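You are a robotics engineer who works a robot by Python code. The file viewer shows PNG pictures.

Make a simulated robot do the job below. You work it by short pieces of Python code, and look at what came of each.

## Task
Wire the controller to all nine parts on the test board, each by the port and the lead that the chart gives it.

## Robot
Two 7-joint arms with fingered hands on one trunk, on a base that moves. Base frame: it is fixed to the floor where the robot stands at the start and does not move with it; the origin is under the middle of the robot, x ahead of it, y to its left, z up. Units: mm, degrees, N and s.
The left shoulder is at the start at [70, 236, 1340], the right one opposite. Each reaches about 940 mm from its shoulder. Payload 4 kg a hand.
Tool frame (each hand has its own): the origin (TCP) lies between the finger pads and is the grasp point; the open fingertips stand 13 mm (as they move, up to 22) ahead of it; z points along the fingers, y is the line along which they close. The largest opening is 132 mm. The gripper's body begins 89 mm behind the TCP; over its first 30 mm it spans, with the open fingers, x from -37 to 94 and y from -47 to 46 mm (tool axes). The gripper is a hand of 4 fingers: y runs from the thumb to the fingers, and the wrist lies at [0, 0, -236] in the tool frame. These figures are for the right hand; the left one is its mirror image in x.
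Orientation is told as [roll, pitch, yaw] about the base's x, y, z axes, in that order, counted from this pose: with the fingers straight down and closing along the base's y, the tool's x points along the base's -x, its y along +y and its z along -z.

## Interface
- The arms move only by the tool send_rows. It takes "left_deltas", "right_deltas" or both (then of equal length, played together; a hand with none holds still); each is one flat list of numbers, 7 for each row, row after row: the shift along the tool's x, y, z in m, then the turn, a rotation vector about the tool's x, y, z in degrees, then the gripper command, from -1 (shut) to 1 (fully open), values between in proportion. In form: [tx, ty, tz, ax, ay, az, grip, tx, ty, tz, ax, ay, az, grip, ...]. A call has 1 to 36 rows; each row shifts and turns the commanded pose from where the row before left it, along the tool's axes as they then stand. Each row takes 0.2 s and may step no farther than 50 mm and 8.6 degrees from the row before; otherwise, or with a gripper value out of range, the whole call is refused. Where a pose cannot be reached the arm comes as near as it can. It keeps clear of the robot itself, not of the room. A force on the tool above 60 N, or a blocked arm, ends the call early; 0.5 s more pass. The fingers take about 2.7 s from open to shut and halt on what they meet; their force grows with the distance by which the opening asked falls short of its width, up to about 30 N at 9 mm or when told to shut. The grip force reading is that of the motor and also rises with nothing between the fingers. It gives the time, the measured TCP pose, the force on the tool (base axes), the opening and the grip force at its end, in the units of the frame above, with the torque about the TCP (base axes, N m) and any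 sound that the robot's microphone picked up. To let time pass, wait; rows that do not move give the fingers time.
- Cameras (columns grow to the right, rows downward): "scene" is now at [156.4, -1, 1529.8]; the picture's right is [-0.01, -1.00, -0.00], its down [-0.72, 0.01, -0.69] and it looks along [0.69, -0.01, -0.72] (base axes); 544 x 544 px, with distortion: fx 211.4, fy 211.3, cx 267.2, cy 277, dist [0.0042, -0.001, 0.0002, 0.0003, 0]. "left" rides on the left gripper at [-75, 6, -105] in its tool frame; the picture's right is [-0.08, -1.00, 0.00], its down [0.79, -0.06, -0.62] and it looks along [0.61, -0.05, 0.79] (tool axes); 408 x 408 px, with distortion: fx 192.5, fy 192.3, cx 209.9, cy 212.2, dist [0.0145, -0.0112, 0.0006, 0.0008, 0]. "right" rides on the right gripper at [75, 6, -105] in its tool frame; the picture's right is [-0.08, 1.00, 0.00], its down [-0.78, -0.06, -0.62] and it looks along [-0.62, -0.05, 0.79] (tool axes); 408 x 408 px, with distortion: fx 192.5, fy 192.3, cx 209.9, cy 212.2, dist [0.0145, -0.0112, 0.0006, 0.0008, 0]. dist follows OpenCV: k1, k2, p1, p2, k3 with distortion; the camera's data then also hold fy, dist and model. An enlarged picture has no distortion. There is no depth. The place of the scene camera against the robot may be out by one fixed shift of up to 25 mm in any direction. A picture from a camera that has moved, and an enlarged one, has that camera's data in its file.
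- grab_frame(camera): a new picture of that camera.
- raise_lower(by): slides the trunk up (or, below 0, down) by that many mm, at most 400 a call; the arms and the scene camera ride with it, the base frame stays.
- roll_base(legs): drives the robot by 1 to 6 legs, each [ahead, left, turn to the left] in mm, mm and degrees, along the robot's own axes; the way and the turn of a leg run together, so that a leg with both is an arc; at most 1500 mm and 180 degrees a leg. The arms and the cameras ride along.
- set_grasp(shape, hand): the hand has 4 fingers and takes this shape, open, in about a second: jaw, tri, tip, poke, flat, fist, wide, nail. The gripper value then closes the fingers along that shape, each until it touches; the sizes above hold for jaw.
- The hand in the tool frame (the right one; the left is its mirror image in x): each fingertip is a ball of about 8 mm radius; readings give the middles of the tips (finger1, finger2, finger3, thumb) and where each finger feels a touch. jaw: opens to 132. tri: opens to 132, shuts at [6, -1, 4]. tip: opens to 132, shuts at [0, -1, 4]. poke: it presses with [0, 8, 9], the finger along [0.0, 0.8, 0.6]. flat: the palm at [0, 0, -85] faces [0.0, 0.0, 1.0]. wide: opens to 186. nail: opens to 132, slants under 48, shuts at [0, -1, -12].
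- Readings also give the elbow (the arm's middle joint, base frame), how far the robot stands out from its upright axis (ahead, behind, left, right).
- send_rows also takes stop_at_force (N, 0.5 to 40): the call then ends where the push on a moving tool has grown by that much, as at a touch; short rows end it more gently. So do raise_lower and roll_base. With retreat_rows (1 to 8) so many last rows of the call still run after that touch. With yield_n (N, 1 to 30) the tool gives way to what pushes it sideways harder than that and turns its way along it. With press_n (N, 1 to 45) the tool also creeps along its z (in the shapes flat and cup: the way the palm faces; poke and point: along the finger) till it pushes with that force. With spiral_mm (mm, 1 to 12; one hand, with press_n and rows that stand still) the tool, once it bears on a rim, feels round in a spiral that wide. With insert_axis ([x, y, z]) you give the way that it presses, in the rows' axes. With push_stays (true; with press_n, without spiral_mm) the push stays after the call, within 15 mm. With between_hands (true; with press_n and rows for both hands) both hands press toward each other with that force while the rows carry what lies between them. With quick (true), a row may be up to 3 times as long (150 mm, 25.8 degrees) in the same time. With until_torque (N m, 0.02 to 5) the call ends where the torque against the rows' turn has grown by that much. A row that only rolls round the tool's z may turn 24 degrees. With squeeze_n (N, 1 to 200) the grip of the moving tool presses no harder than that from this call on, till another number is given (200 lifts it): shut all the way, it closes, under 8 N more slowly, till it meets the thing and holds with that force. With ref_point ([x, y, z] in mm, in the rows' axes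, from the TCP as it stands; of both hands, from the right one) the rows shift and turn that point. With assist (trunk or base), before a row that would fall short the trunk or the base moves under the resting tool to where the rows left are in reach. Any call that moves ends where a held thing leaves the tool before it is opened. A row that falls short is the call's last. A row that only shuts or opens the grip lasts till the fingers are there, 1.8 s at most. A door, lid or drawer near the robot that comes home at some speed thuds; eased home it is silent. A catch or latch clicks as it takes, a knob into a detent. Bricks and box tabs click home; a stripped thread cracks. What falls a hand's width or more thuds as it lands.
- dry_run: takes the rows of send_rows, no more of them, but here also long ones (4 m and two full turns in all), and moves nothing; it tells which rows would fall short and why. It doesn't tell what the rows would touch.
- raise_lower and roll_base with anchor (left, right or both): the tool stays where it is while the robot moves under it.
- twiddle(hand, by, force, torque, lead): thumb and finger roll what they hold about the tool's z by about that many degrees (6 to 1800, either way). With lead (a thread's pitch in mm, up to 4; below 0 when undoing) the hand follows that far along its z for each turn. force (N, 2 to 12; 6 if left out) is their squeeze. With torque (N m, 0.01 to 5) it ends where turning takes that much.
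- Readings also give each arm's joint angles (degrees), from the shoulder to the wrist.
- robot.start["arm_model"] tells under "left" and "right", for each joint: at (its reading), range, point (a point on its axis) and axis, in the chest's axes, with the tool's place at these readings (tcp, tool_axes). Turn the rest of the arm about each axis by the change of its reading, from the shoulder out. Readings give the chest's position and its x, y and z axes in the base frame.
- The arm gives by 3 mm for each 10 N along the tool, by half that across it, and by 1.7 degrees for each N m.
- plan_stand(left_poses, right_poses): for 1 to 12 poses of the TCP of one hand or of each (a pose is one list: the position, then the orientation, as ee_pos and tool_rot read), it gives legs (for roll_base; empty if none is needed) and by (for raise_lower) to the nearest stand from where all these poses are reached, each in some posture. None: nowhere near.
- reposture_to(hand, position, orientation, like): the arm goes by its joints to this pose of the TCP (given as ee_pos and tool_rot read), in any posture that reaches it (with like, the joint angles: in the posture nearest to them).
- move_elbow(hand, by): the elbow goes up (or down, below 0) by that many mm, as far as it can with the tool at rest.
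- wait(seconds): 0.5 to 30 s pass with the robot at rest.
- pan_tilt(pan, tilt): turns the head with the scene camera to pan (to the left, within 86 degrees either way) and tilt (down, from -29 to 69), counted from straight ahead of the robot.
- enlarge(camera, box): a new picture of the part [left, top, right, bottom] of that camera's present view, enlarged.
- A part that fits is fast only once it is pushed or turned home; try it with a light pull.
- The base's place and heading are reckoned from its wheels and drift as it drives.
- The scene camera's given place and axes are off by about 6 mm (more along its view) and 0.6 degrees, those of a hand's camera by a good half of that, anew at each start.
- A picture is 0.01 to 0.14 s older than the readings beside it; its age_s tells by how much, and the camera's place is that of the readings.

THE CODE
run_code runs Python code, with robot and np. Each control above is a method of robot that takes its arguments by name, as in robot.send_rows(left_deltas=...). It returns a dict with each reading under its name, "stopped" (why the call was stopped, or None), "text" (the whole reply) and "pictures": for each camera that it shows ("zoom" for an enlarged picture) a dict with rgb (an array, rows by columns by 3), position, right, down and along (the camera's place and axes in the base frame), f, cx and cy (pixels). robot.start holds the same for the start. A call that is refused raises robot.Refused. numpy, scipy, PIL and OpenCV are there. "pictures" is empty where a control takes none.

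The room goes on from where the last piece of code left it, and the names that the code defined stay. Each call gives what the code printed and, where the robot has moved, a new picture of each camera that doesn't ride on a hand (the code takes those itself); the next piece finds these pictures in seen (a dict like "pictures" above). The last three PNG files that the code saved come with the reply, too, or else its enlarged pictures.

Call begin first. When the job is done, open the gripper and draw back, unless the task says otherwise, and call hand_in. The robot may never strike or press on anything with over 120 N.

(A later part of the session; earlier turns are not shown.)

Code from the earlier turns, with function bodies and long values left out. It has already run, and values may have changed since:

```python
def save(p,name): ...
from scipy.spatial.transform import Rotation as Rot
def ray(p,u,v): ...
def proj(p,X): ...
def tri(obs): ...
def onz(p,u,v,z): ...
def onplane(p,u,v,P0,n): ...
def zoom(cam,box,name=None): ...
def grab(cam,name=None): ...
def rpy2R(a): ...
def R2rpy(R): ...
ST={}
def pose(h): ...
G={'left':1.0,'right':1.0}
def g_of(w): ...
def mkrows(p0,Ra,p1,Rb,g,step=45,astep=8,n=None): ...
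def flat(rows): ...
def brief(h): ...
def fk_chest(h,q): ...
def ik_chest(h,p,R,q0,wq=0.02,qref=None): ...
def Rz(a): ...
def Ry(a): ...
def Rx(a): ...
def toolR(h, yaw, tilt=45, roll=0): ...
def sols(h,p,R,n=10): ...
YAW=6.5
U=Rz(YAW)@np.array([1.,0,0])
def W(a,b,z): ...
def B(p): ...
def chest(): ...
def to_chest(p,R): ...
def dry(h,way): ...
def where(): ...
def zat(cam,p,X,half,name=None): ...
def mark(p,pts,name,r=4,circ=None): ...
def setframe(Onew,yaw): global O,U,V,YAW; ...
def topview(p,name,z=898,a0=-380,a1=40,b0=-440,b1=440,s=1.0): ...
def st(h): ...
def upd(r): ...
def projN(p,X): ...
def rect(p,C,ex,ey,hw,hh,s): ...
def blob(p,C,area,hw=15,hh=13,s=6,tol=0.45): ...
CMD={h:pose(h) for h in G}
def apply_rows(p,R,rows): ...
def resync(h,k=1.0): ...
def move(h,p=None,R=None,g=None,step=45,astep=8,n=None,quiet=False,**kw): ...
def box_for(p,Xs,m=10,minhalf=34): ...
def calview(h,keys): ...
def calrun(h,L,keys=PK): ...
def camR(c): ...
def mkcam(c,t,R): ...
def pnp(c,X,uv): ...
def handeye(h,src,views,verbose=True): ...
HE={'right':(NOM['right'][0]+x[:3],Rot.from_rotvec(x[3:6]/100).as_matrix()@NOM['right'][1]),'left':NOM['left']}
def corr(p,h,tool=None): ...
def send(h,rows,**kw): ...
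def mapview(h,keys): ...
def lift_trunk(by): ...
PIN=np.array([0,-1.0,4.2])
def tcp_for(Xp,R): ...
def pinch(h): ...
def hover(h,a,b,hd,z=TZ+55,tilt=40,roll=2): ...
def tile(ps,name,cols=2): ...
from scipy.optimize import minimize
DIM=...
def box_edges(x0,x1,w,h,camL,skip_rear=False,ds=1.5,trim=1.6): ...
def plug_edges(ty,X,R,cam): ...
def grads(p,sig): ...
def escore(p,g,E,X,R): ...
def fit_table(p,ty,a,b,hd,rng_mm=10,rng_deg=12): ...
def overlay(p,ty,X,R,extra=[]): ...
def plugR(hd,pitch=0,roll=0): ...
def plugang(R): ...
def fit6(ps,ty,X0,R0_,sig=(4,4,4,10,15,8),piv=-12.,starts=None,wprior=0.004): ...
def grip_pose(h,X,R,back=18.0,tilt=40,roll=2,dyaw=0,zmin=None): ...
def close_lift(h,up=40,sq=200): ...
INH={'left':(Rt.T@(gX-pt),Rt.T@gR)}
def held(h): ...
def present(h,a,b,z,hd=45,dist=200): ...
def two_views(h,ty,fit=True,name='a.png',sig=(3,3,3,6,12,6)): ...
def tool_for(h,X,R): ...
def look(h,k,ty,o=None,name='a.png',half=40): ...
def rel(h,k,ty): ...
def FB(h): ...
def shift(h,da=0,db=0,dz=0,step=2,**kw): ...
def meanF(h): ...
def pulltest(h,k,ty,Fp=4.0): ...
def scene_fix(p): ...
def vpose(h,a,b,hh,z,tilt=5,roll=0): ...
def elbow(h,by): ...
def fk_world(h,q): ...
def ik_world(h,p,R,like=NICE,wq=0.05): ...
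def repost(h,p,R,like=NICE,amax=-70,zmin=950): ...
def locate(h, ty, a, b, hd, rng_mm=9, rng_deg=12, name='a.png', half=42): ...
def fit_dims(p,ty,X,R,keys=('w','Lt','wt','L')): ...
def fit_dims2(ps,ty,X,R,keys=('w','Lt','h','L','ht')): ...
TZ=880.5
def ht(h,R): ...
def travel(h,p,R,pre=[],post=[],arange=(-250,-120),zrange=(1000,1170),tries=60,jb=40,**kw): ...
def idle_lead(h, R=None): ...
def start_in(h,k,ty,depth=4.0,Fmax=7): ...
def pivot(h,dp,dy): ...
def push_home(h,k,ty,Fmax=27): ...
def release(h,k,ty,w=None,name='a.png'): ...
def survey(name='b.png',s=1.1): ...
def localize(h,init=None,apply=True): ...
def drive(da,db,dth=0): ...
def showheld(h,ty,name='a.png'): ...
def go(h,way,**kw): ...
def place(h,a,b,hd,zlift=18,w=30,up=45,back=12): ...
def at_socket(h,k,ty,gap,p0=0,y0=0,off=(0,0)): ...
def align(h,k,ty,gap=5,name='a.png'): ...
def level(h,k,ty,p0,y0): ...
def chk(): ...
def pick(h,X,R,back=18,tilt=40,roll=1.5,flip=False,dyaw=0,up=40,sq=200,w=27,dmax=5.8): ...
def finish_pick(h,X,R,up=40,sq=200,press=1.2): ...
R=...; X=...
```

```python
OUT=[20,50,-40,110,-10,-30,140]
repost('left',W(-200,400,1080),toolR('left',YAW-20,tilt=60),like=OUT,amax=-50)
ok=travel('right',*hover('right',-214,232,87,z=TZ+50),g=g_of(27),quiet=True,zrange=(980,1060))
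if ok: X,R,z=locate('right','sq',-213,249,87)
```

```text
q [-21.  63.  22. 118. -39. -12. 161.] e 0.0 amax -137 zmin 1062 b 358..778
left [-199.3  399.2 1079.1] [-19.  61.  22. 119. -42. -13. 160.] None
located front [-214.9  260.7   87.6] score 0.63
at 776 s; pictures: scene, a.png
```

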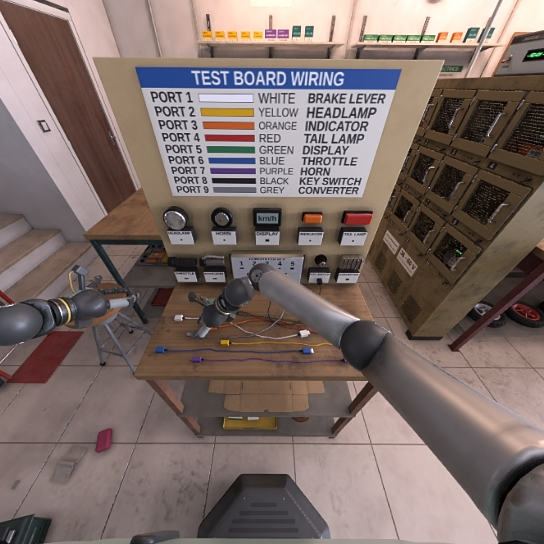

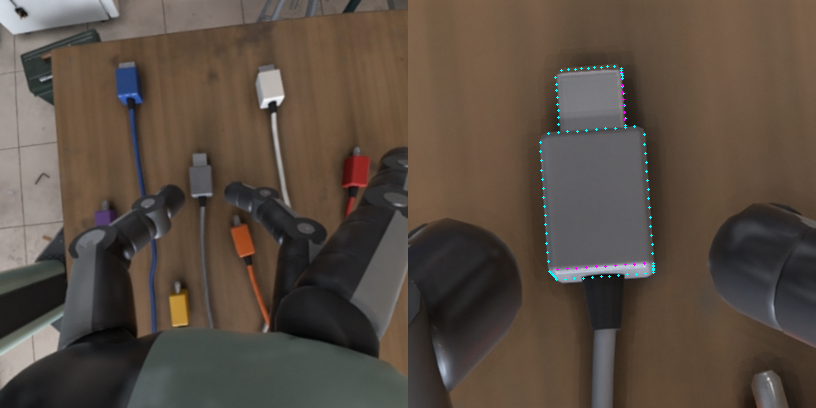

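```python
ok=pick('right',X,R,back=18.5,tilt=44,roll=2,up=40)
z=showheld('right','sq','b.png')
if ok:
    ph,po=present('right',-150,0,1060,hd=45)
    ok=go('right',[hover('right',-200,150,75,z=1010),ph],step=20,astep=5)
    ok=ok and travel('left',*po,g=g_of(50),arange=(-260,-190),zrange=(1000,1080))
    if ok: za,zb,p2=two_views('right','sq');print('idle lead',idle_lead('right'));st('right')
```

```text
right B [-214.5  239.1  895.3] err [-0.3 -0.8  4.9] 0.2 deg F [-0.5 -0.1  1.5] w 26.5 q [ 52.  -2. -62.  58. -54. -14. 121.] stop stopped in row 7 (right hand): the force on the tool changed by as much as was asked; the 
pinch at [-215.3  242.1  892.2] rel plug [-18.7  -0.4   4.4] [None, None, None, [-5.7, -26.7, 13.9]]
pressed [-0.3 -1.5  2.8] [-18.5  -0.5   4.5]
[[22.3, 88.7, -0.4], [0.3, 14.0, 5.5], [-23.0, 83.2, 0.6], [0.4, -16.7, 2.7]] w 15.7 gf 13.6 [None, [-0.4, 9.2, 3.9], None, [0.1, -10.4, 2.7]] F [0.1, 0.3, -0.3]
right B [-197.1  147.9 1014.5] err [2.7 0.8 1.2] 0.3 deg F [ 0.1 -0.6 -0.7] w 15.7 q [ 55.  11. -52.  85. -71. -27. 150.] stop 
right B [-150.5   -3.8 1062.2] err [ 0.8 -1.1 -0.9] 0.3 deg F [-0.4  0.   0.2] w 15.8 q [ 45.  19. -30. 101. -84. -43. 173.] stop 
left B [-213.3   78.2  986.9] err [ 2.1  0.3 -1.9] 0.4 deg F [ 0.1 -0.4 -0.6] w 49.5 q [ -4.  31. -18. 112. -24.  -6. 118.] stop 
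fit [-136.3   11.2 1054.5] [47.   1.6  6.1] 0.34 in tool [11.5 -0.8 19.4]
idle lead 2.2840406385547913
[[22.9, 83.8, 2.7], [0.3, 14.0, 5.5], [-22.9, 77.8, 3.1], [0.4, -16.7, 2.7]] w 15.8 gf 13.7 [None, [0.1, 9.8, 3.2], None, [-0.5, -10.2, 3.9]] F [0.2, -0.4, -0.3]
at 790 s; pictures: scene, b.png, a.png
```

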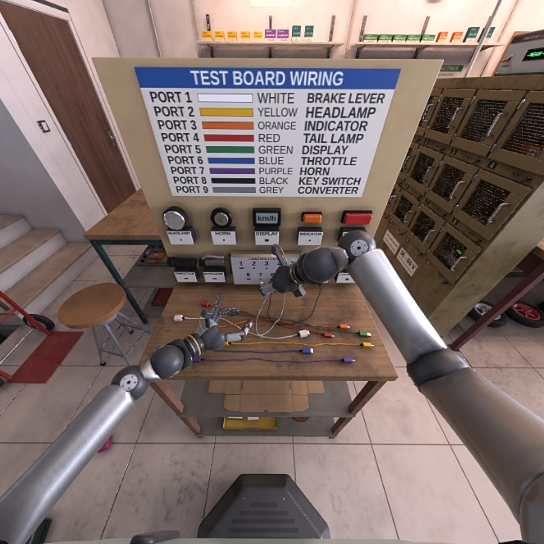

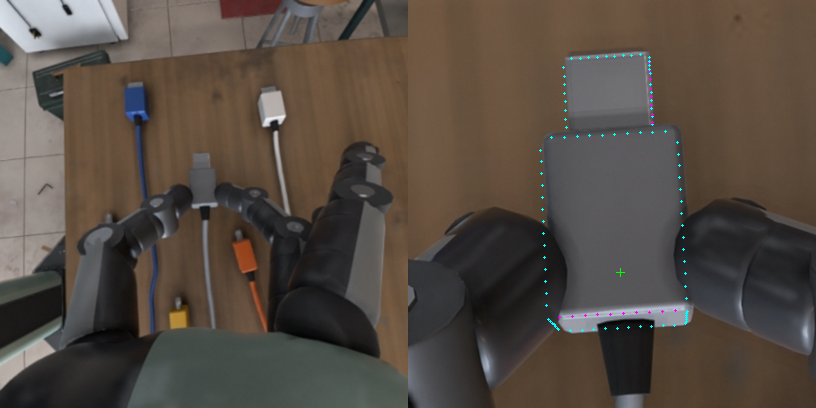

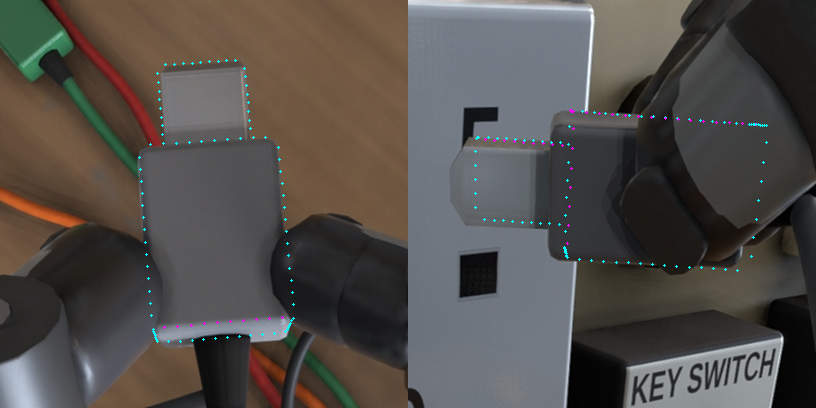

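```python
def fit6(ps,ty,X0,R0_,sig=(4,4,4,10,15,8),piv=-12.,starts=None,wprior=0.004,slide=False):
    sig=np.array(list(sig)+([3.] if slide else []),float);c=np.array([piv,0,0]);n=len(sig)
    def pz(x):
        R=R0_@Rot.from_rotvec(np.radians([x[5],x[4],x[3]])).as_matrix();return X0+R0_@c+R0_@x[:3]-R@c,R
    def cams(x): return ps if not slide else [ps[0],dict(ps[1],position=ps[1]['position']+x[6]*R0_[:,0])]
    pxs=[p['f']/np.linalg.norm(p['position']-X0) for p in ps]
    gs=[[grads(p,max(1.2,px*k)) for p,px in zip(ps,pxs)] for k in(0.8,0.3)]
    res=[]
    for x in (starts or [np.zeros(6),np.array([0,0,0,0,8,0.]),np.array([0,0,0,0,-8,0.]),np.array([0,0,0,0,0,5.]),np.array([0,0,0,0,0,-5.])]):
        x=np.r_[x,np.zeros(n-6)].astype(float)
        for g in(gs[0],gs[1],gs[1]):
            Es=[plug_edges(ty,*pz(x),p) for p in ps]
            def f(y):
                X,R=pz(y);return -np.mean([escore(p,gg,E,X,R) for p,gg,E in zip(cams(y),g,Es)])+wprior*np.sum((y/sig)**2)
            s=minimize(f,x,method='Nelder-Mead',options=dict(initial_simplex=x+np.vstack([np.zeros(n),np.diag([.8,.8,.8,2,3,3,1][:n])]),xatol=.05,fatol=2e-4,maxfev=600));x=s.x
        res.append((-s.fun,x))
    res.sort(key=lambda t:-t[0]);fit6.cams=cams(res[0][1]);return (*pz(res[0][1]),res[0][0])
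def cam_tool(z,h):
    Rc=camR(z)@HE[h][1].T;return z['position']-Rc@HE[h][0],Rc
def two_views(h,ty,name='a.png',sig=(2,2,2,5,12,6)):
    o='right' if h=='left' else 'left'
    X,R=held(h);C=X-6*R[:,0]
    p1=corr(grab(h),h);za=corr(zat(h,p1,C,40),h)
    p2=corr(grab(o),o);zb=corr(zat(o,p2,C,34),o)
    pt,Rt=cam_tool(za,h);X,R=pt+Rt@INH[h][0],Rt@INH[h][1]
    X,R,s=fit6([za,zb],ty,X,R,sig=sig,piv=-18,slide=True);INH[h]=(Rt.T@(X-pt),Rt.T@R)
    print('fit',B(X),plugang(R),round(s,2),'pinch in plug',INH[h][1].T@(PIN-INH[h][0]),'idle lead %.1f'%idle_lead(h),'gf',ST[h+'_finger_force'])
    tile([overlay(za,ty,X,R),overlay(fit6.cams[1],ty,X,R)],name);return za,zb,p2
za,zb,p2=two_views('right','sq',name='b.png')
go('left',[(W(-220,220,1040),toolR('left',YAW-35,tilt=70))],quiet=True)
def approach(h,k,ty,p0=0,y0=0,pre=[],**kw):
    p,R=at_socket(h,k,ty,50,p0,y0)
    ok=travel(h,p+[0,0,30],R,pre=pre,post=[at_socket(h,k,ty,7,p0,y0)],step=15,astep=5,quiet=True,**kw)
    if not ok: return None
    d=align(h,k,ty,gap=6,name='a.png');print(d)
    if d is None: return None
    shift(h,*(d*0.8));d=align(h,k,ty,gap=5);print(d);return d
d=approach('right','conv','sq',pre=[hover('right',-160,-170,20,z=1040,tilt=45)],arange=(-170,-110),zrange=(990,1060))
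```

```text
fit [-136.3   11.3 1054.4] [47.1  1.2  6.3] 0.4 pinch in plug [-18.6   0.2   3.3] idle lead 2.4 gf 13.7
NO PATH: right hand would fall short: row 1, 2, 3 (row 1: joint 5, 7 at its end (1 is at the shoulder); short by 85.0 mm and 13.0 degrees; another posture of the arm reaches the last pose; with assist the robot looks for a place from which the rows are in reach)
at 792 s; pictures: scene, b.png
```

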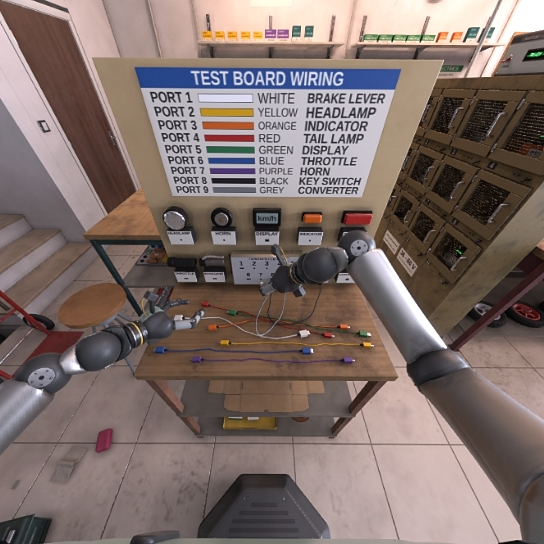

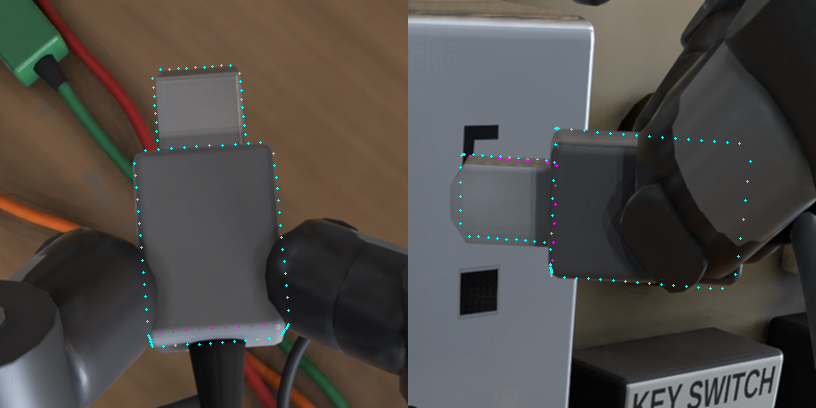

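```python
p,R=at_socket('right','conv','sq',50)
tail=[(p+[0,0,30],R),at_socket('right','conv','sq',7)]
for pre in ([hover('right',-130,-20,10,z=1030,tilt=58),hover('right',-140,-250,10,z=1010,tilt=58)],[hover('right',-140,-20,35,z=1030,tilt=65),hover('right',-140,-250,10,z=1010,tilt=60)],[hover('right',-120,-20,0,z=1030,tilt=60),hover('right',-140,-250,0,z=1010,tilt=60)]):
    t=dry('right',pre+tail);print(t.split('\n')[0][:200])
    if t.startswith('every'):
        d=approach('right','conv','sq',pre=pre);break
print(ST['right_joint angles'])
```

```text
every row is in reach
ang [ 0.   0.2 -0. ] tip [-9.3 -0.8 -0.5] socket [ -1.   -1.2  13.    9.2 116.6]
[3.3 1.8 1.1]
ang [-0.1  0.2 -0.1] tip [-6.6  0.2  0.4] socket [ -0.7  -0.6  13.    9.2 117.4]
[ 1.6  0.5 -0.1]
[28.4, 29.1, -16.0, 84.0, -33.4, -57.7, 140.1]
at 803 s; pictures: scene, a.png
```

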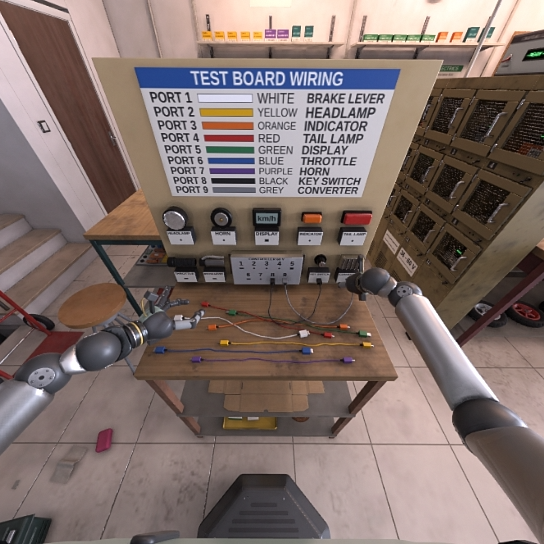

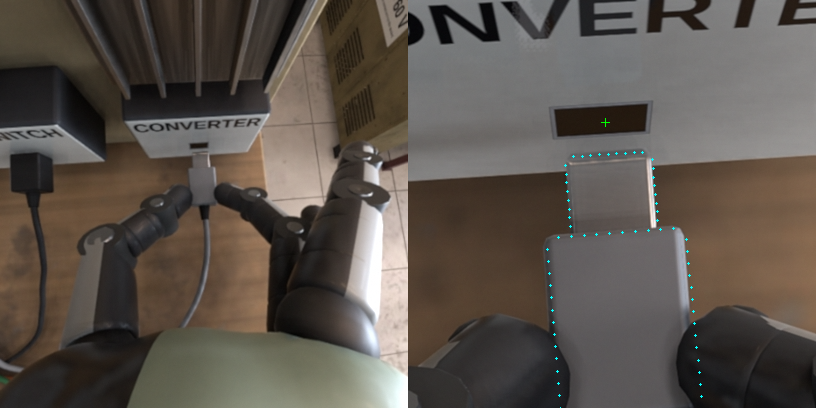

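```python
shift('right',*(d*0.8))
start_in('right','conv','sq',depth=4,Fmax=8)
za,zb=look('right','conv','sq',name='b.png')
if rel('right','conv','sq')[0]>2.5:
    sn=push_home('right','conv','sq',Fmax=24);print(sn)
    za,zb=look('right','conv','sq');st('right')
```

```text
[-2.9  1.7 -1.4] [-1.2  0.2  0.1]
   [ 0.3  2.1 -1.7] [ 0.   0.  -0.1]
   [ 1.5  1.2 -0.5] [-3.   0.9  0.1]
   [ 2.4  2.6 -0.2] [-4.   0.6  0.3]
   [ 2.6  2.5 -0.3] [-5.5  1.6 -0.4]
   [ 4.4  1.6 -1. ] [-6.8  0.5 -1.5]
socket seen None | plug tip rel [ 4.4  1.6 -1. ] [ 0.1  0.1 -0.1]
   [ 4.9  1.6 -0.7] [-7.7  1.   0. ] 
   [6.6 2.  0.5] [-8.9  1.6 -0.1] 
   [6.8 1.2 0.3] [-8.6  0.5  0. ] 
   [7.  1.2 0.1] [-10.7   0.7   0. ] 
   [ 8.3  2.6 -0.1] [-12.7   1.1  -0.5] 
   [ 8.8  2.7 -0.1] [-14.2   0.9  -0.8] 
   [ 8.1  1.2 -1.3] [-16.4   0.5  -0.9] 
   [10.4  2.5 -0.3] [-17.7   2.4   0.2] 
   [9.9 2.4 0.7] [-19.5   1.   -1.2] 
SOUND: heard: snap
   [13.2  1.  -0.7] [-14.    1.9  -2.6] 
True
socket seen None | plug tip rel [13.2  1.  -0.7] [ 0.   0.5 -0.1]
[[22.8, 87.7, -1.0], [-0.4, 13.1, 4.1], [-22.7, 78.1, 4.2], [-1.1, -15.6, 2.2]] w 16.5 gf 29.4 [None, [0.2, 8.4, 4.7], None, [-0.1, -10.5, 3.3]] F [-14.0, 1.5, -2.6]
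at 814 s; pictures: scene, b.png, a.png
```

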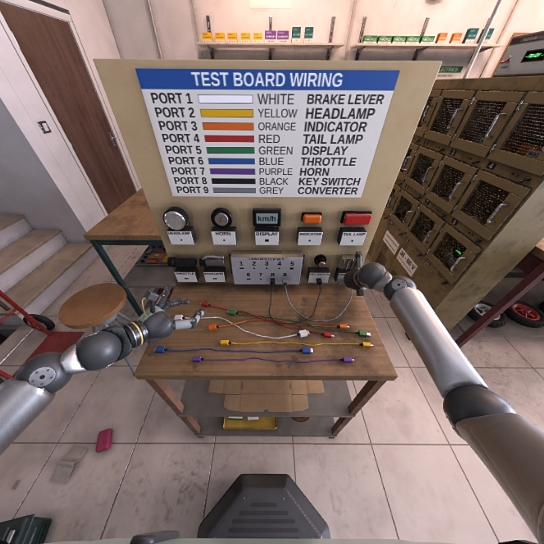

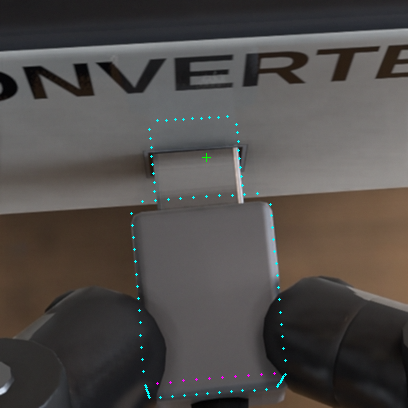

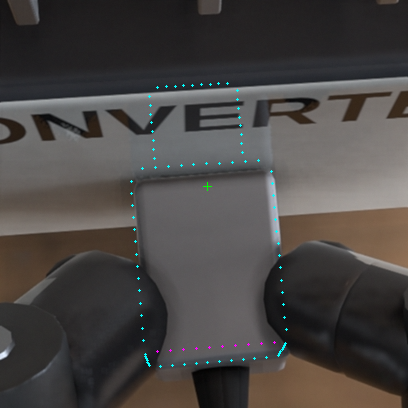

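```python
shift('right',1.5,step=0.7);print(rel('right','conv','sq'),FB('right'))
release('right','conv','sq')
travel('right',W(-190,-420,1080),toolR('right',YAW+20,tilt=60),pre=[(CMD['right'][0]-30*U+[0,0,40],CMD['right'][1])],quiet=True)
travel('left',W(-190,420,1080),toolR('left',YAW-20,tilt=60),quiet=True)
Zs=survey()
```

```text
[13.6  1.1 -1. ] [-19.4   2.2  -1.5]
right B [  -9.9 -326.9  949.8] err [5.4 0.3 0.1] 0.2 deg F [-1.1  1.5 -2.8] w 16.3 q [ 32.  28. -17.  79. -32. -57. 138.] stop 
right B [ -10.1 -327.1  949.9] err [5.4 0.  0.2] 0.2 deg F [ 0.9  2.  -2.8] w 15.9 q [ 32.  28. -18.  79. -32. -56. 139.] stop 
pull [ 3.2  1.5 -3.2] [12.2  1.5 -0.3]
eased [ 3.9  1.8 -3.6] [12.2  1.5 -0.3]
F [ 0.4 -0.2 -0.5]
at 832 s; pictures: scene, a.png, b.png
```

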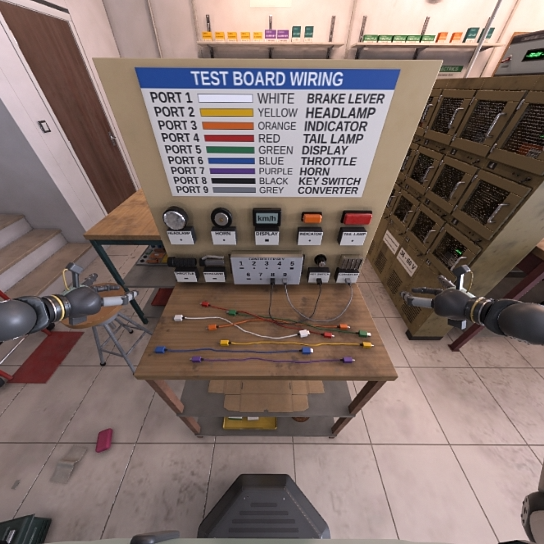

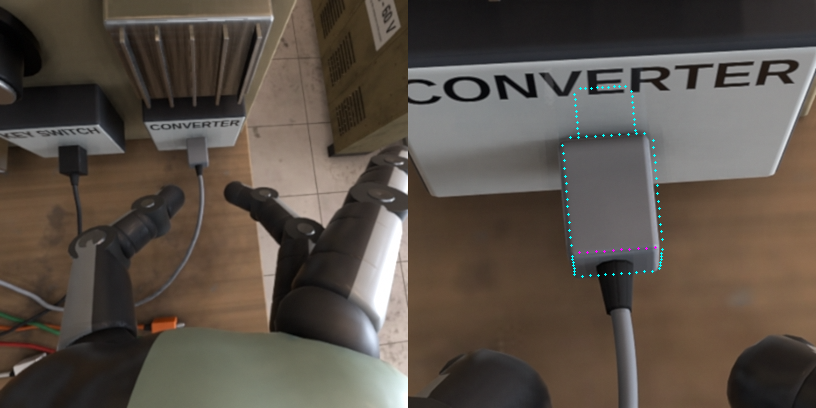

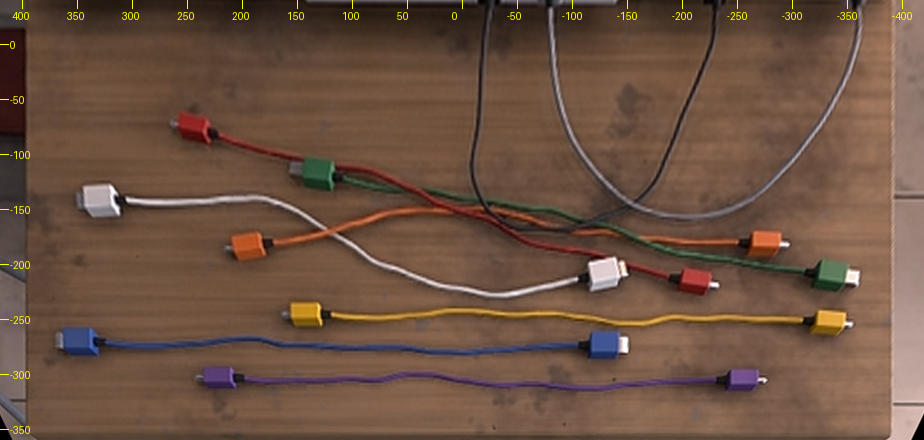

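```python
drive(0,-140)
travel('left',W(-140,90,1040),toolR('left',YAW-10,tilt=66),quiet=True)
localize('left')
ok=travel('left',*hover('left',-86,240,72,z=935),g=g_of(24),quiet=True,zrange=(980,1050),arange=(-160,-100))
if ok: X,R,z=locate('left','round',-76,245,75);print(ST['left_joint angles'])
```

```text
base [-771.3 -135.6   -0.2] None
localize n 16 shift [2.17, 0.57, 0.19, -0.09] res 0.29
located front [-77.5 254.   76.3] score 0.63
[46.4, 20.8, -52.4, 63.0, 53.3, -99.7, 137.3]
at 839 s; pictures: scene, a.png
```

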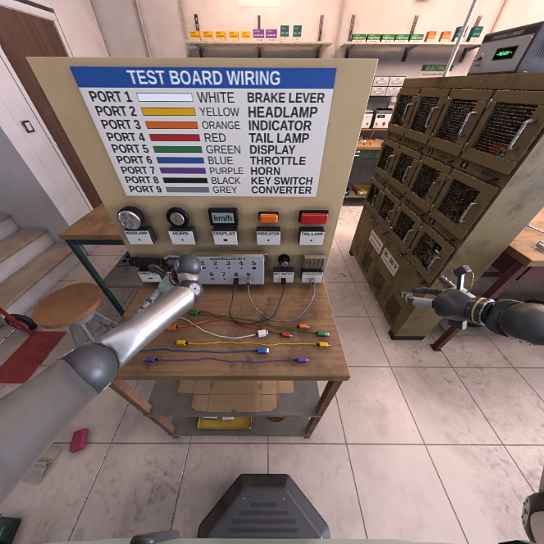

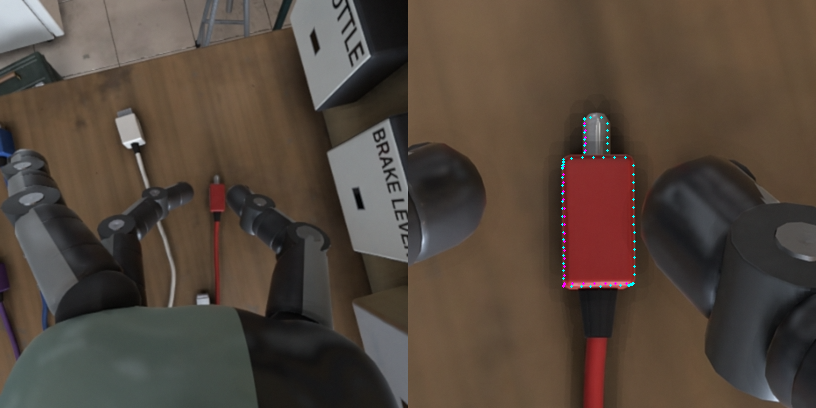

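```python
ok=pick('left',X,R,back=18,tilt=44,roll=2,up=35,w=23)
z=showheld('left','round','b.png')
if ok:
    ok=go('left',[hover('left',-160,235,72,z=935,tilt=44),hover('left',-235,215,72,z=935,tilt=50)],step=15)
    Zs=survey('a.png')
```

```text
left B [-84.5 235.  894.8] err [-1.4  1.1  4.4] 0.1 deg F [0.1 0.  0.3] w 21.6 q [ 46.  14. -53.  49.  52. -92. 144.] stop stopped in row 7 (left hand): the force on the tool changed by as much as was asked; the c
pinch at [-82.9 237.7 891.7] rel plug [-17.2   1.4   3.9] [None, None, None, [6.2, -23.0, 15.1]]
pressed [0.7 0.6 3.3] [-18.    0.6   3.5]
[[-23.3, 78.4, 4.1], [-0.5, 11.4, 4.8], [22.9, 81.3, 2.5], [0.5, -15.2, 3.3]] w 7.9 gf 13.6 [None, [0.3, 6.2, 5.0], None, [-0.1, -8.1, 4.3]] F [-0.4, -0.2, -0.7]
NOT MOVED: left hand would fall short: row 2 (row 2: joint 6, 7 at its end (1 is at the shoulder); short by 25.0 mm and 2.0 degrees; another posture of the arm reaches the last pose; with assist the robot looks for a place from which the rows are in reach)
at 847 s; pictures: scene, b.png, a.png
```

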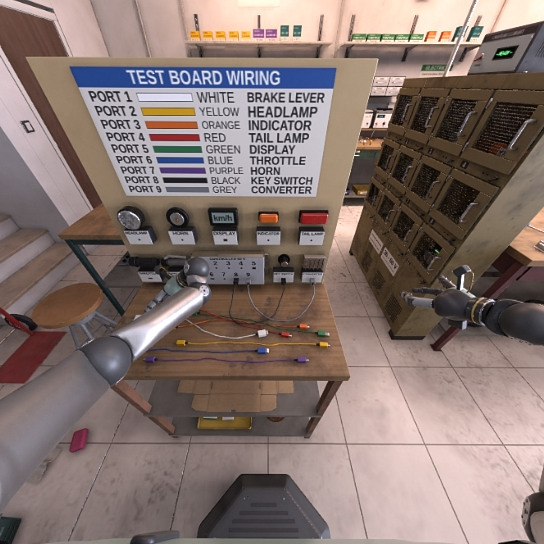

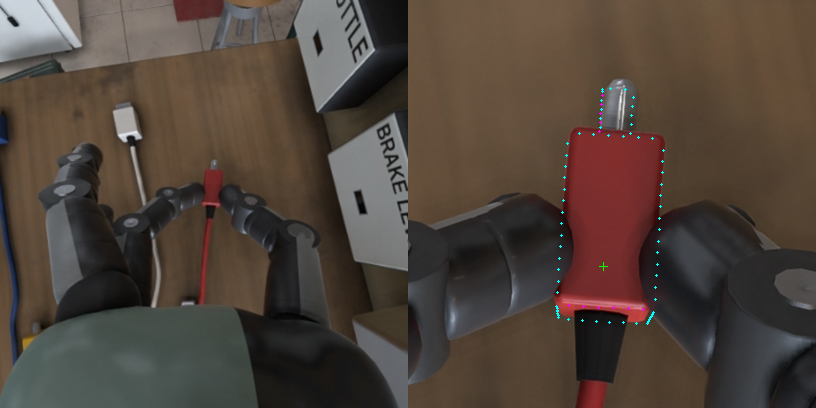

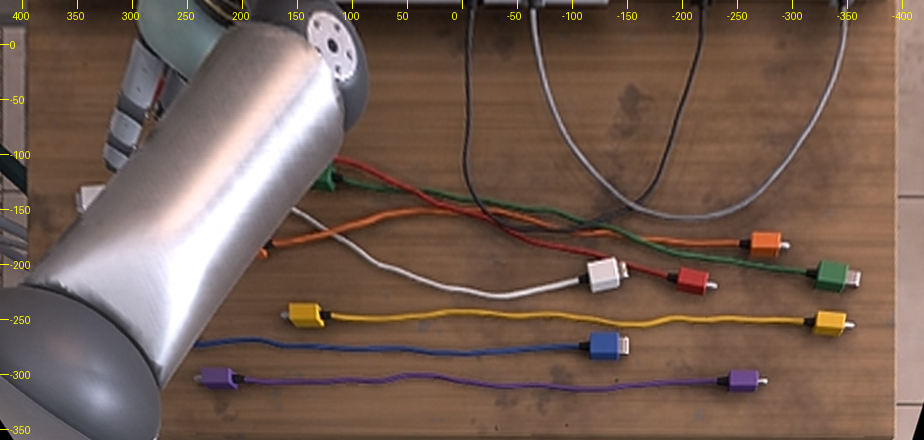

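```python
ok=go('left',[hover('left',-100,225,60,z=985,tilt=48),hover('left',-220,200,30,z=985,tilt=55)],step=15,astep=5)
if not ok: ok=go('left',[hover('left',-100,225,50,z=985,tilt=50),hover('left',-200,220,20,z=985,tilt=60)],step=15,astep=5)
Zs=survey('a.png');grab('left','b.png')
```

```text
left B [-102.8  222.7  987.5] err [-0.5 -0.  -0.3] 0.3 deg F [-0.5  0.1  0. ] w 7.9 q [  51.   32.  -71.   82.   59. -105.  136.] stop 
left B [-222.3  200.4  988.6] err [1.2 1.4 1.2] 0.4 deg F [ 0.3 -0.4 -1.1] w 7.9 q [  57.   60. -102.  124.   54.  -88.  151.] stop
at 851 s; pictures: scene, a.png, b.png
```

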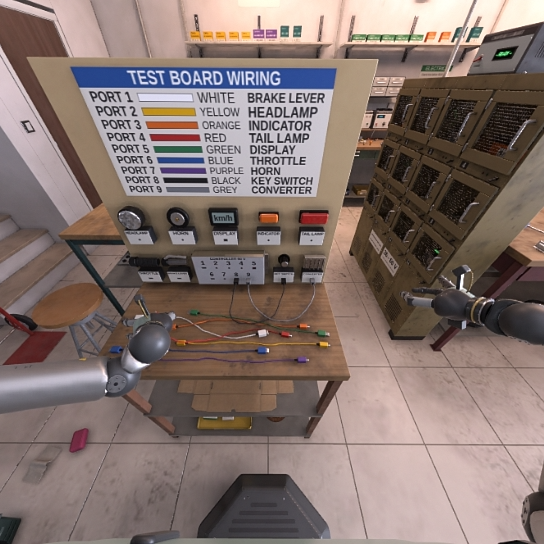

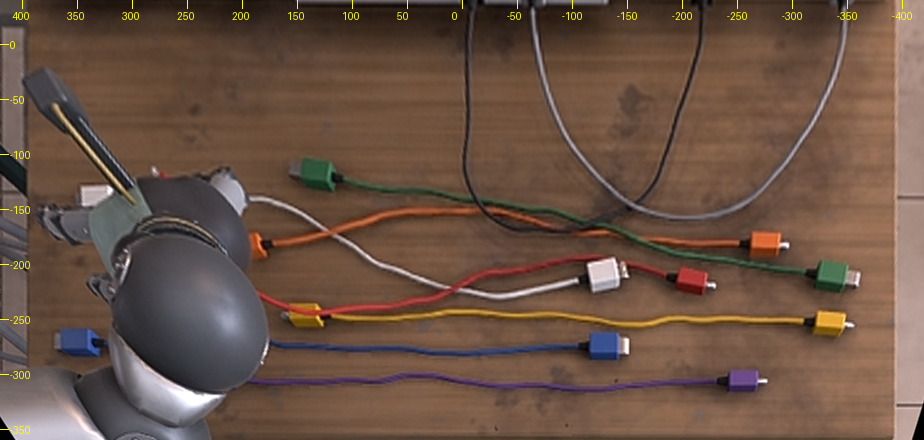

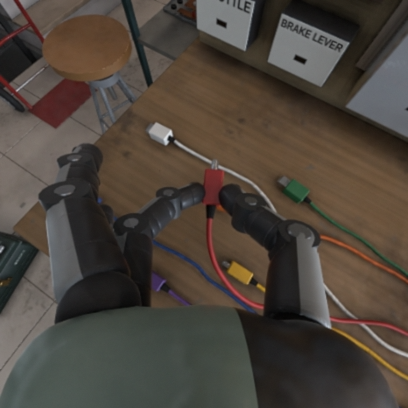

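```python
def present(h,a,b,z,hd=45,dist=200,tilt=52):
    s=1 if h=='left' else -1;o='right' if h=='left' else 'left'
    Rh=toolR(h,YAW-s*hd,tilt=tilt,roll=0);Ph=W(a,b,z)
    ho=s*(90-hd);Ro=toolR(o,YAW+ho,tilt=80);dirv=Rz(YAW+ho)@np.array([1.,0,0])
    cam=Ph+15*(Rz(YAW-s*hd)@np.array([1.,0,0]))-dist*dirv+np.array([0,0,25.])
    return (tcp_for(Ph,Rh),Rh),(cam-Ro@HE[o][0],Ro)
ph,po=present('left',-135,70,1085,hd=20,dist=215)
ok=travel('left',*ph,step=20,astep=5,arange=(-220,-140),zrange=(1020,1090))
ok=ok and travel('right',*po,g=g_of(50),arange=(-250,-190),zrange=(1020,1090))
if ok: za,zb,p2=two_views('left','round');save(p2,'b.png')
```

```text
left B [-168.7  118.9 1050.9] err [-30.9  46.8 -36.7] 18.7 deg F [ 0.  -0.2 -0.4] w 8.6 q [  4. -10.  12. 126. -12. -76.  85.] stop
at 853 s; pictures: scene
```

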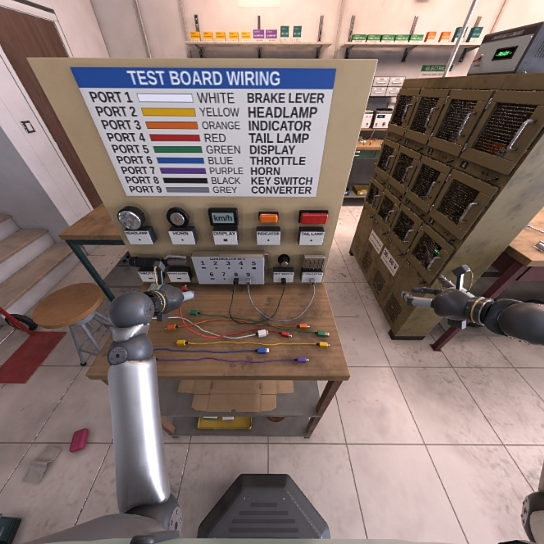

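```python
def dry(h,way):
    for step,astep in((30,5),(48,8.4),(100,20)):
        p0,Ra=CMD[h];rows=[]
        for p,R in way:
            rows+=mkrows(p0,Ra,np.array(p,float),R,G[h],step=step,astep=astep);p0,Ra=np.array(p,float),R
        if len(rows)<=36: break
    return robot.dry_run(**{h+'_deltas':flat(rows)})['text']
resync('left');elbow('left',50)
ph,po=present('left',-115,70,1085,hd=20,dist=215)
ok=travel('left',*ph,step=30,astep=5,arange=(-140,-90),zrange=(1020,1090))
ok=ok and travel('right',*po,g=g_of(50),arange=(-250,-190),zrange=(1020,1090))
if ok: za,zb,p2=two_views('left','round');save(p2,'b.png')
```

```text
elbow [-615.6  274.5 1051.9] [ 12.  31.  -4. 124. -60. -66. 170.] None
left B [-119.5   73.2 1088.6] err [-1.7  1.1  1. ] 0.4 deg F [-0.2  0.4 -0.9] w 8.3 q [ 28.  30.  -6. 112. -76. -49. 170.] stop 
right B [-150.6  -44.  1024.2] err [0.4 2.2 4.1] 0.3 deg F [ 0.2 -0.4  0.2] w 49.4 q [ 25.   6. -15.  80. -60.  -7. 107.] stop 
fit [ -98.8   62.4 1085.9] [-21.7 -10.1  -5.3] 0.51 pinch in plug [-19.8   0.9   3. ] idle lead 2.8 gf 14.1
at 860 s; pictures: scene, a.png, b.png
```

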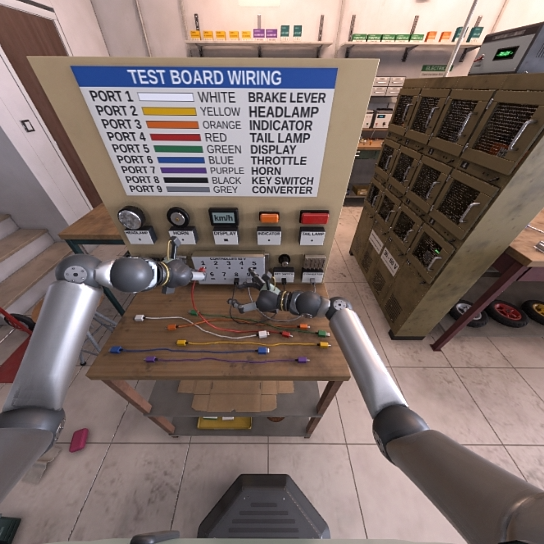

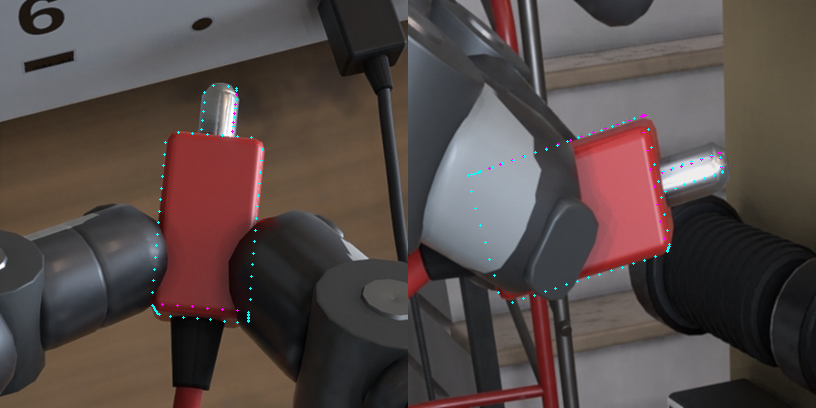

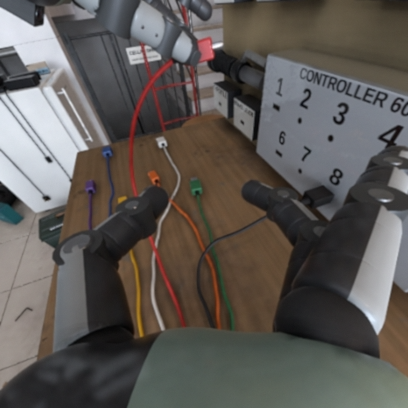

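```python
DIM['round'].update(wt=5.2,ht=3.6,Lt=9.4,w=13.7)
go('right',[(W(-200,-200,1050),toolR('right',YAW+60,tilt=65)),(W(-200,-450,1080),toolR('right',YAW+30,tilt=60))],quiet=True)
d=approach('left','p4','round',p0=3,y0=1.5,arange=(-130,-80),zrange=(1030,1080))
print(ST['left_joint angles'])
```

```text
ang [ 1.  -2.9  0. ] tip [-8.4 -0.7 -0.1] socket [-1.1  2.1  6.8  6.7 33.4]
[ 2.4  1.8 -1. ]
ang [ 1.  -2.9  0.1] tip [-7.3  0.4 -0.7] socket [-0.5  2.7  6.8  6.7 33.8]
[ 2.3  0.  -0.7]
[40.6, 14.1, -41.4, 88.7, -16.6, -79.5, 146.6]
at 868 s; pictures: scene, a.png
```

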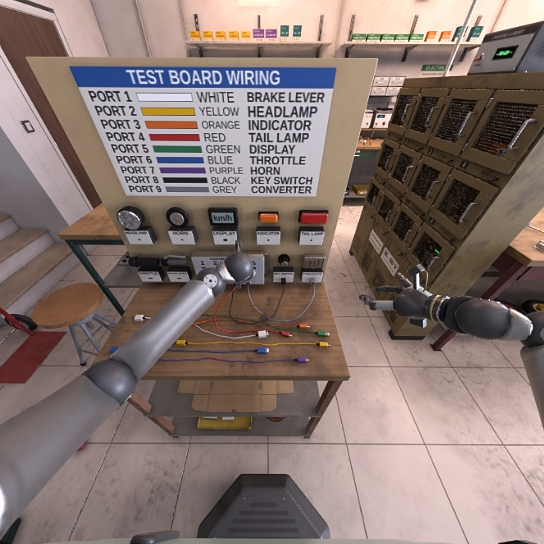

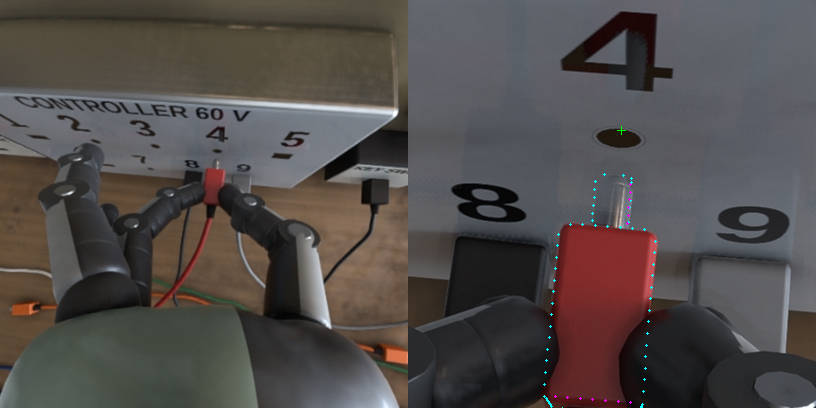

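```python
def seat(h,k,ty,depth=4.0,Fmax=22,lead=-5.0):
    rr,F=start_in(h,k,ty,depth=depth,Fmax=6.5)
    t=ST.get(h+'_touch') or [None]*4
    za,zb=look(h,k,ty,name='b.png')
    if rr[0]<1.8: print('NOT IN');return False
    n=idle_lead(h)-lead
    if n>0: pivot(h,float(np.clip(n/0.38,3,20)),1.0)
    sn=push_home(h,k,ty,Fmax=Fmax);print('snap',sn)
    za,zb=look(h,k,ty);return sn
shift('left',2,0.2,0)
sn=seat('left','p4','round')
```

```text
[-1.7  1.  -0.4] [ 0.1 -0.3  0.1]
   [ 0.9  1.2 -1.8] [-1.6 -0.5  1.4]
   [ 1.9  0.9 -0.6] [-1.8  0.4 -0.7]
   [ 2.4  1.2 -0.2] [-3.1 -0.9 -0.1]
   [2.9 1.3 0.3] [-4.9 -0.8  0.9]
   [4.8 1.3 0.6] [-5.5 -0.7  0. ]
socket seen None | plug tip rel [4.8 1.3 0.6] [ 1.2 -2.8 -0.2]
pivoted [-5.5 -1.9 -3.6] idle lead -7.5
   [ 5.5  1.2 -3.2] [-6.3 -1.5 -4.1] 
   [ 5.7  1.3 -3.4] [-7.4 -1.9 -1.3] 
   [ 5.9  1.1 -3.5] [-11.2  -1.4  -1.2] 
   [ 5.8  0.9 -2.3] [-12.   -2.5  -3.5] 
   [ 6.1  0.8 -2.7] [-15.8  -1.4  -3.3] 
   [ 6.4  1.1 -4.3] [-20.2  -0.3  -3.5] 
   [ 6.5  0.9 -4.1] [-20.3  -0.9  -3. ] 
   [ 7.3  0.1 -2.9] [-22.2  -1.4  -2.2] 
snap False
socket seen None | plug tip rel [ 7.3  0.1 -2.9] [ 1.1 -2.2  0.3]
at 884 s; pictures: scene, b.png, a.png
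```

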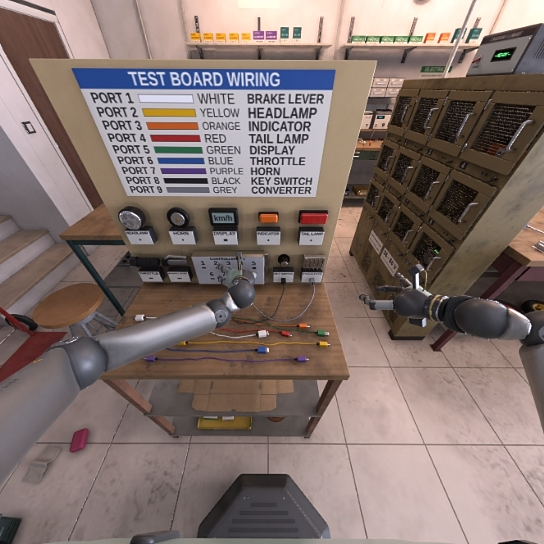

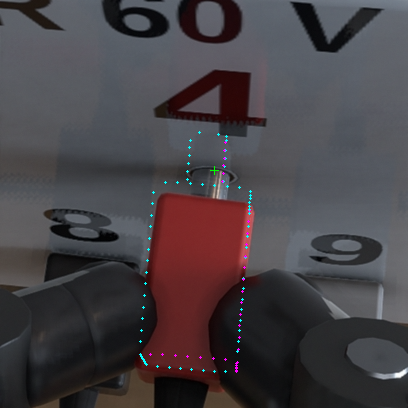

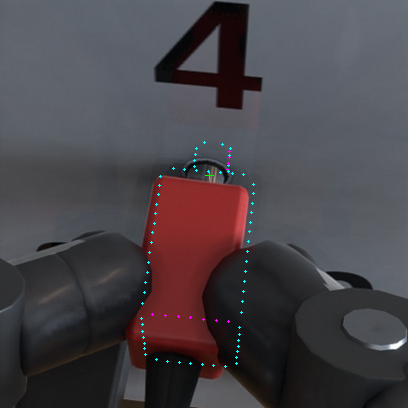

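```python
def hold_line(h,k,ty,b0,z0=0.0,gain=0.7,tol=0.9):
    rr=rel(h,k,ty);e=np.array([b0-rr[1],z0-rr[2]]);e[np.abs(e)<tol]=0
    return np.clip(gain*e,-2,2)
def push_home(h,k,ty,Fmax=24,b0=0.0,z0=0.0):
    snap=False
    for i in range(26):
        e=hold_line(h,k,ty,b0,z0,gain=0.5) if not snap else (0,0)
        r=shift(h,1.3,*e,step=0.8);F=FB(h);t=ST.get(h+'_touch') or [None]*4
        print('  ',rel(h,k,ty),F,'IDLE TOUCH' if (t[0] or t[2]) else '')
        if 'heard' in r['text']: snap=True
        if snap and F[0]<-14: break
        if r['stopped'] or F[0]<-Fmax: break
    return snap
shift('left',-6,0,0,step=1.5);print(rel('left','p4','round'),FB('left'))
for i in range(4):
    e=hold_line('left','p4','round',1.0,0.0)
    if not e.any(): break
    shift('left',0,*e,step=0.8);print(rel('left','p4','round'),FB('left'))
za,zb=look('left','p4','round',name='b.png')
sn=push_home('left','p4','round',b0=1.0);print(sn)
za,zb=look('left','p4','round')
```

```text
[ 6.8  0.5 -2.6] [-11.7  -0.9  -2.6]
[ 6.8  0.8 -2.6] [-8.8 -2.4 -3.6]
[ 5.8  0.4 -0.8] [-10.7  -1.7  -5. ]
socket seen None | plug tip rel [ 5.8  0.4 -0.8] [ 1.  -2.3  0.2]
   [ 6.2  0.5 -0.5] [-11.2  -2.3  -3.9] 
SOUND: heard: snap
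   [10.6  0.7 -1. ] [-8.9 -1.9 -4.3] 
   [11.   0.6 -0.9] [-9.5 -1.  -4.9] 
   [10.3  0.5 -0.1] [-13.1  -1.6  -2.7] 
   [10.5  0.5 -0.1] [-15.2  -1.2  -2.6] 
True
socket seen None | plug tip rel [10.5  0.5 -0.1] [ 1.1 -2.3  0.2]
at 890 s; pictures: scene, b.png, a.png
```

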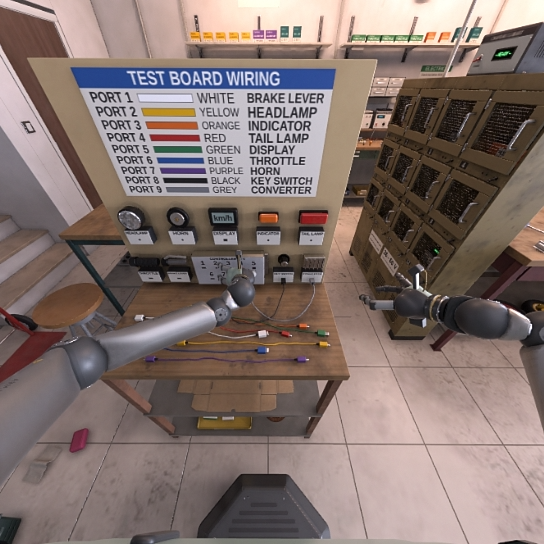

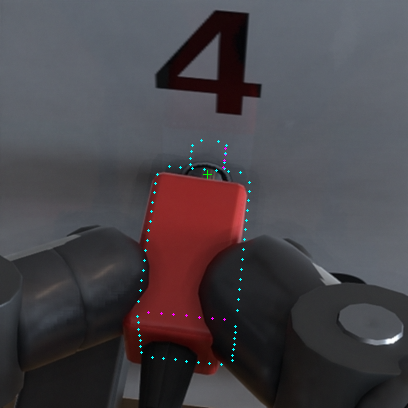

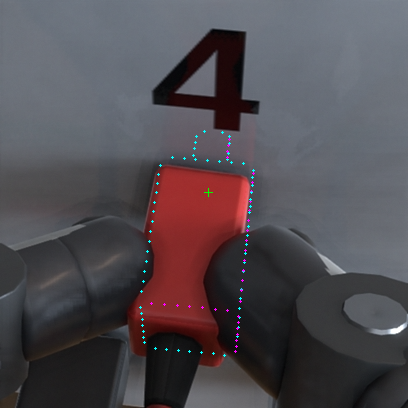

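```python
release('left','p4','round')
ok=travel('left',W(-150,120,1150),toolR('left',YAW-15,tilt=55),pre=[(CMD['left'][0]-20*U+[0,0,50],CMD['left'][1])],quiet=True,zrange=(1100,1170),arange=(-160,-110))
Zs=survey()
```

```text
left B [ -22.4  -46.7 1013.7] err [ 5.  -0.1  0.7] 0.2 deg F [-0.7 -2.1 -4.3] w 9.7 q [ 52.  25. -78.  89.  23. -68. 147.] stop 
pull [ 3.8 -2.8 -5.1] [10.9  1.3  0.1]
eased [ 2.  -3.  -5.6] [11.   1.2  0.3]
F [0.6 0.3 0.3]
via [([-132.0, -34.0, 1123.0], [9.0, 48.0])] try 1
at 908 s; pictures: scene, a.png, b.png
```

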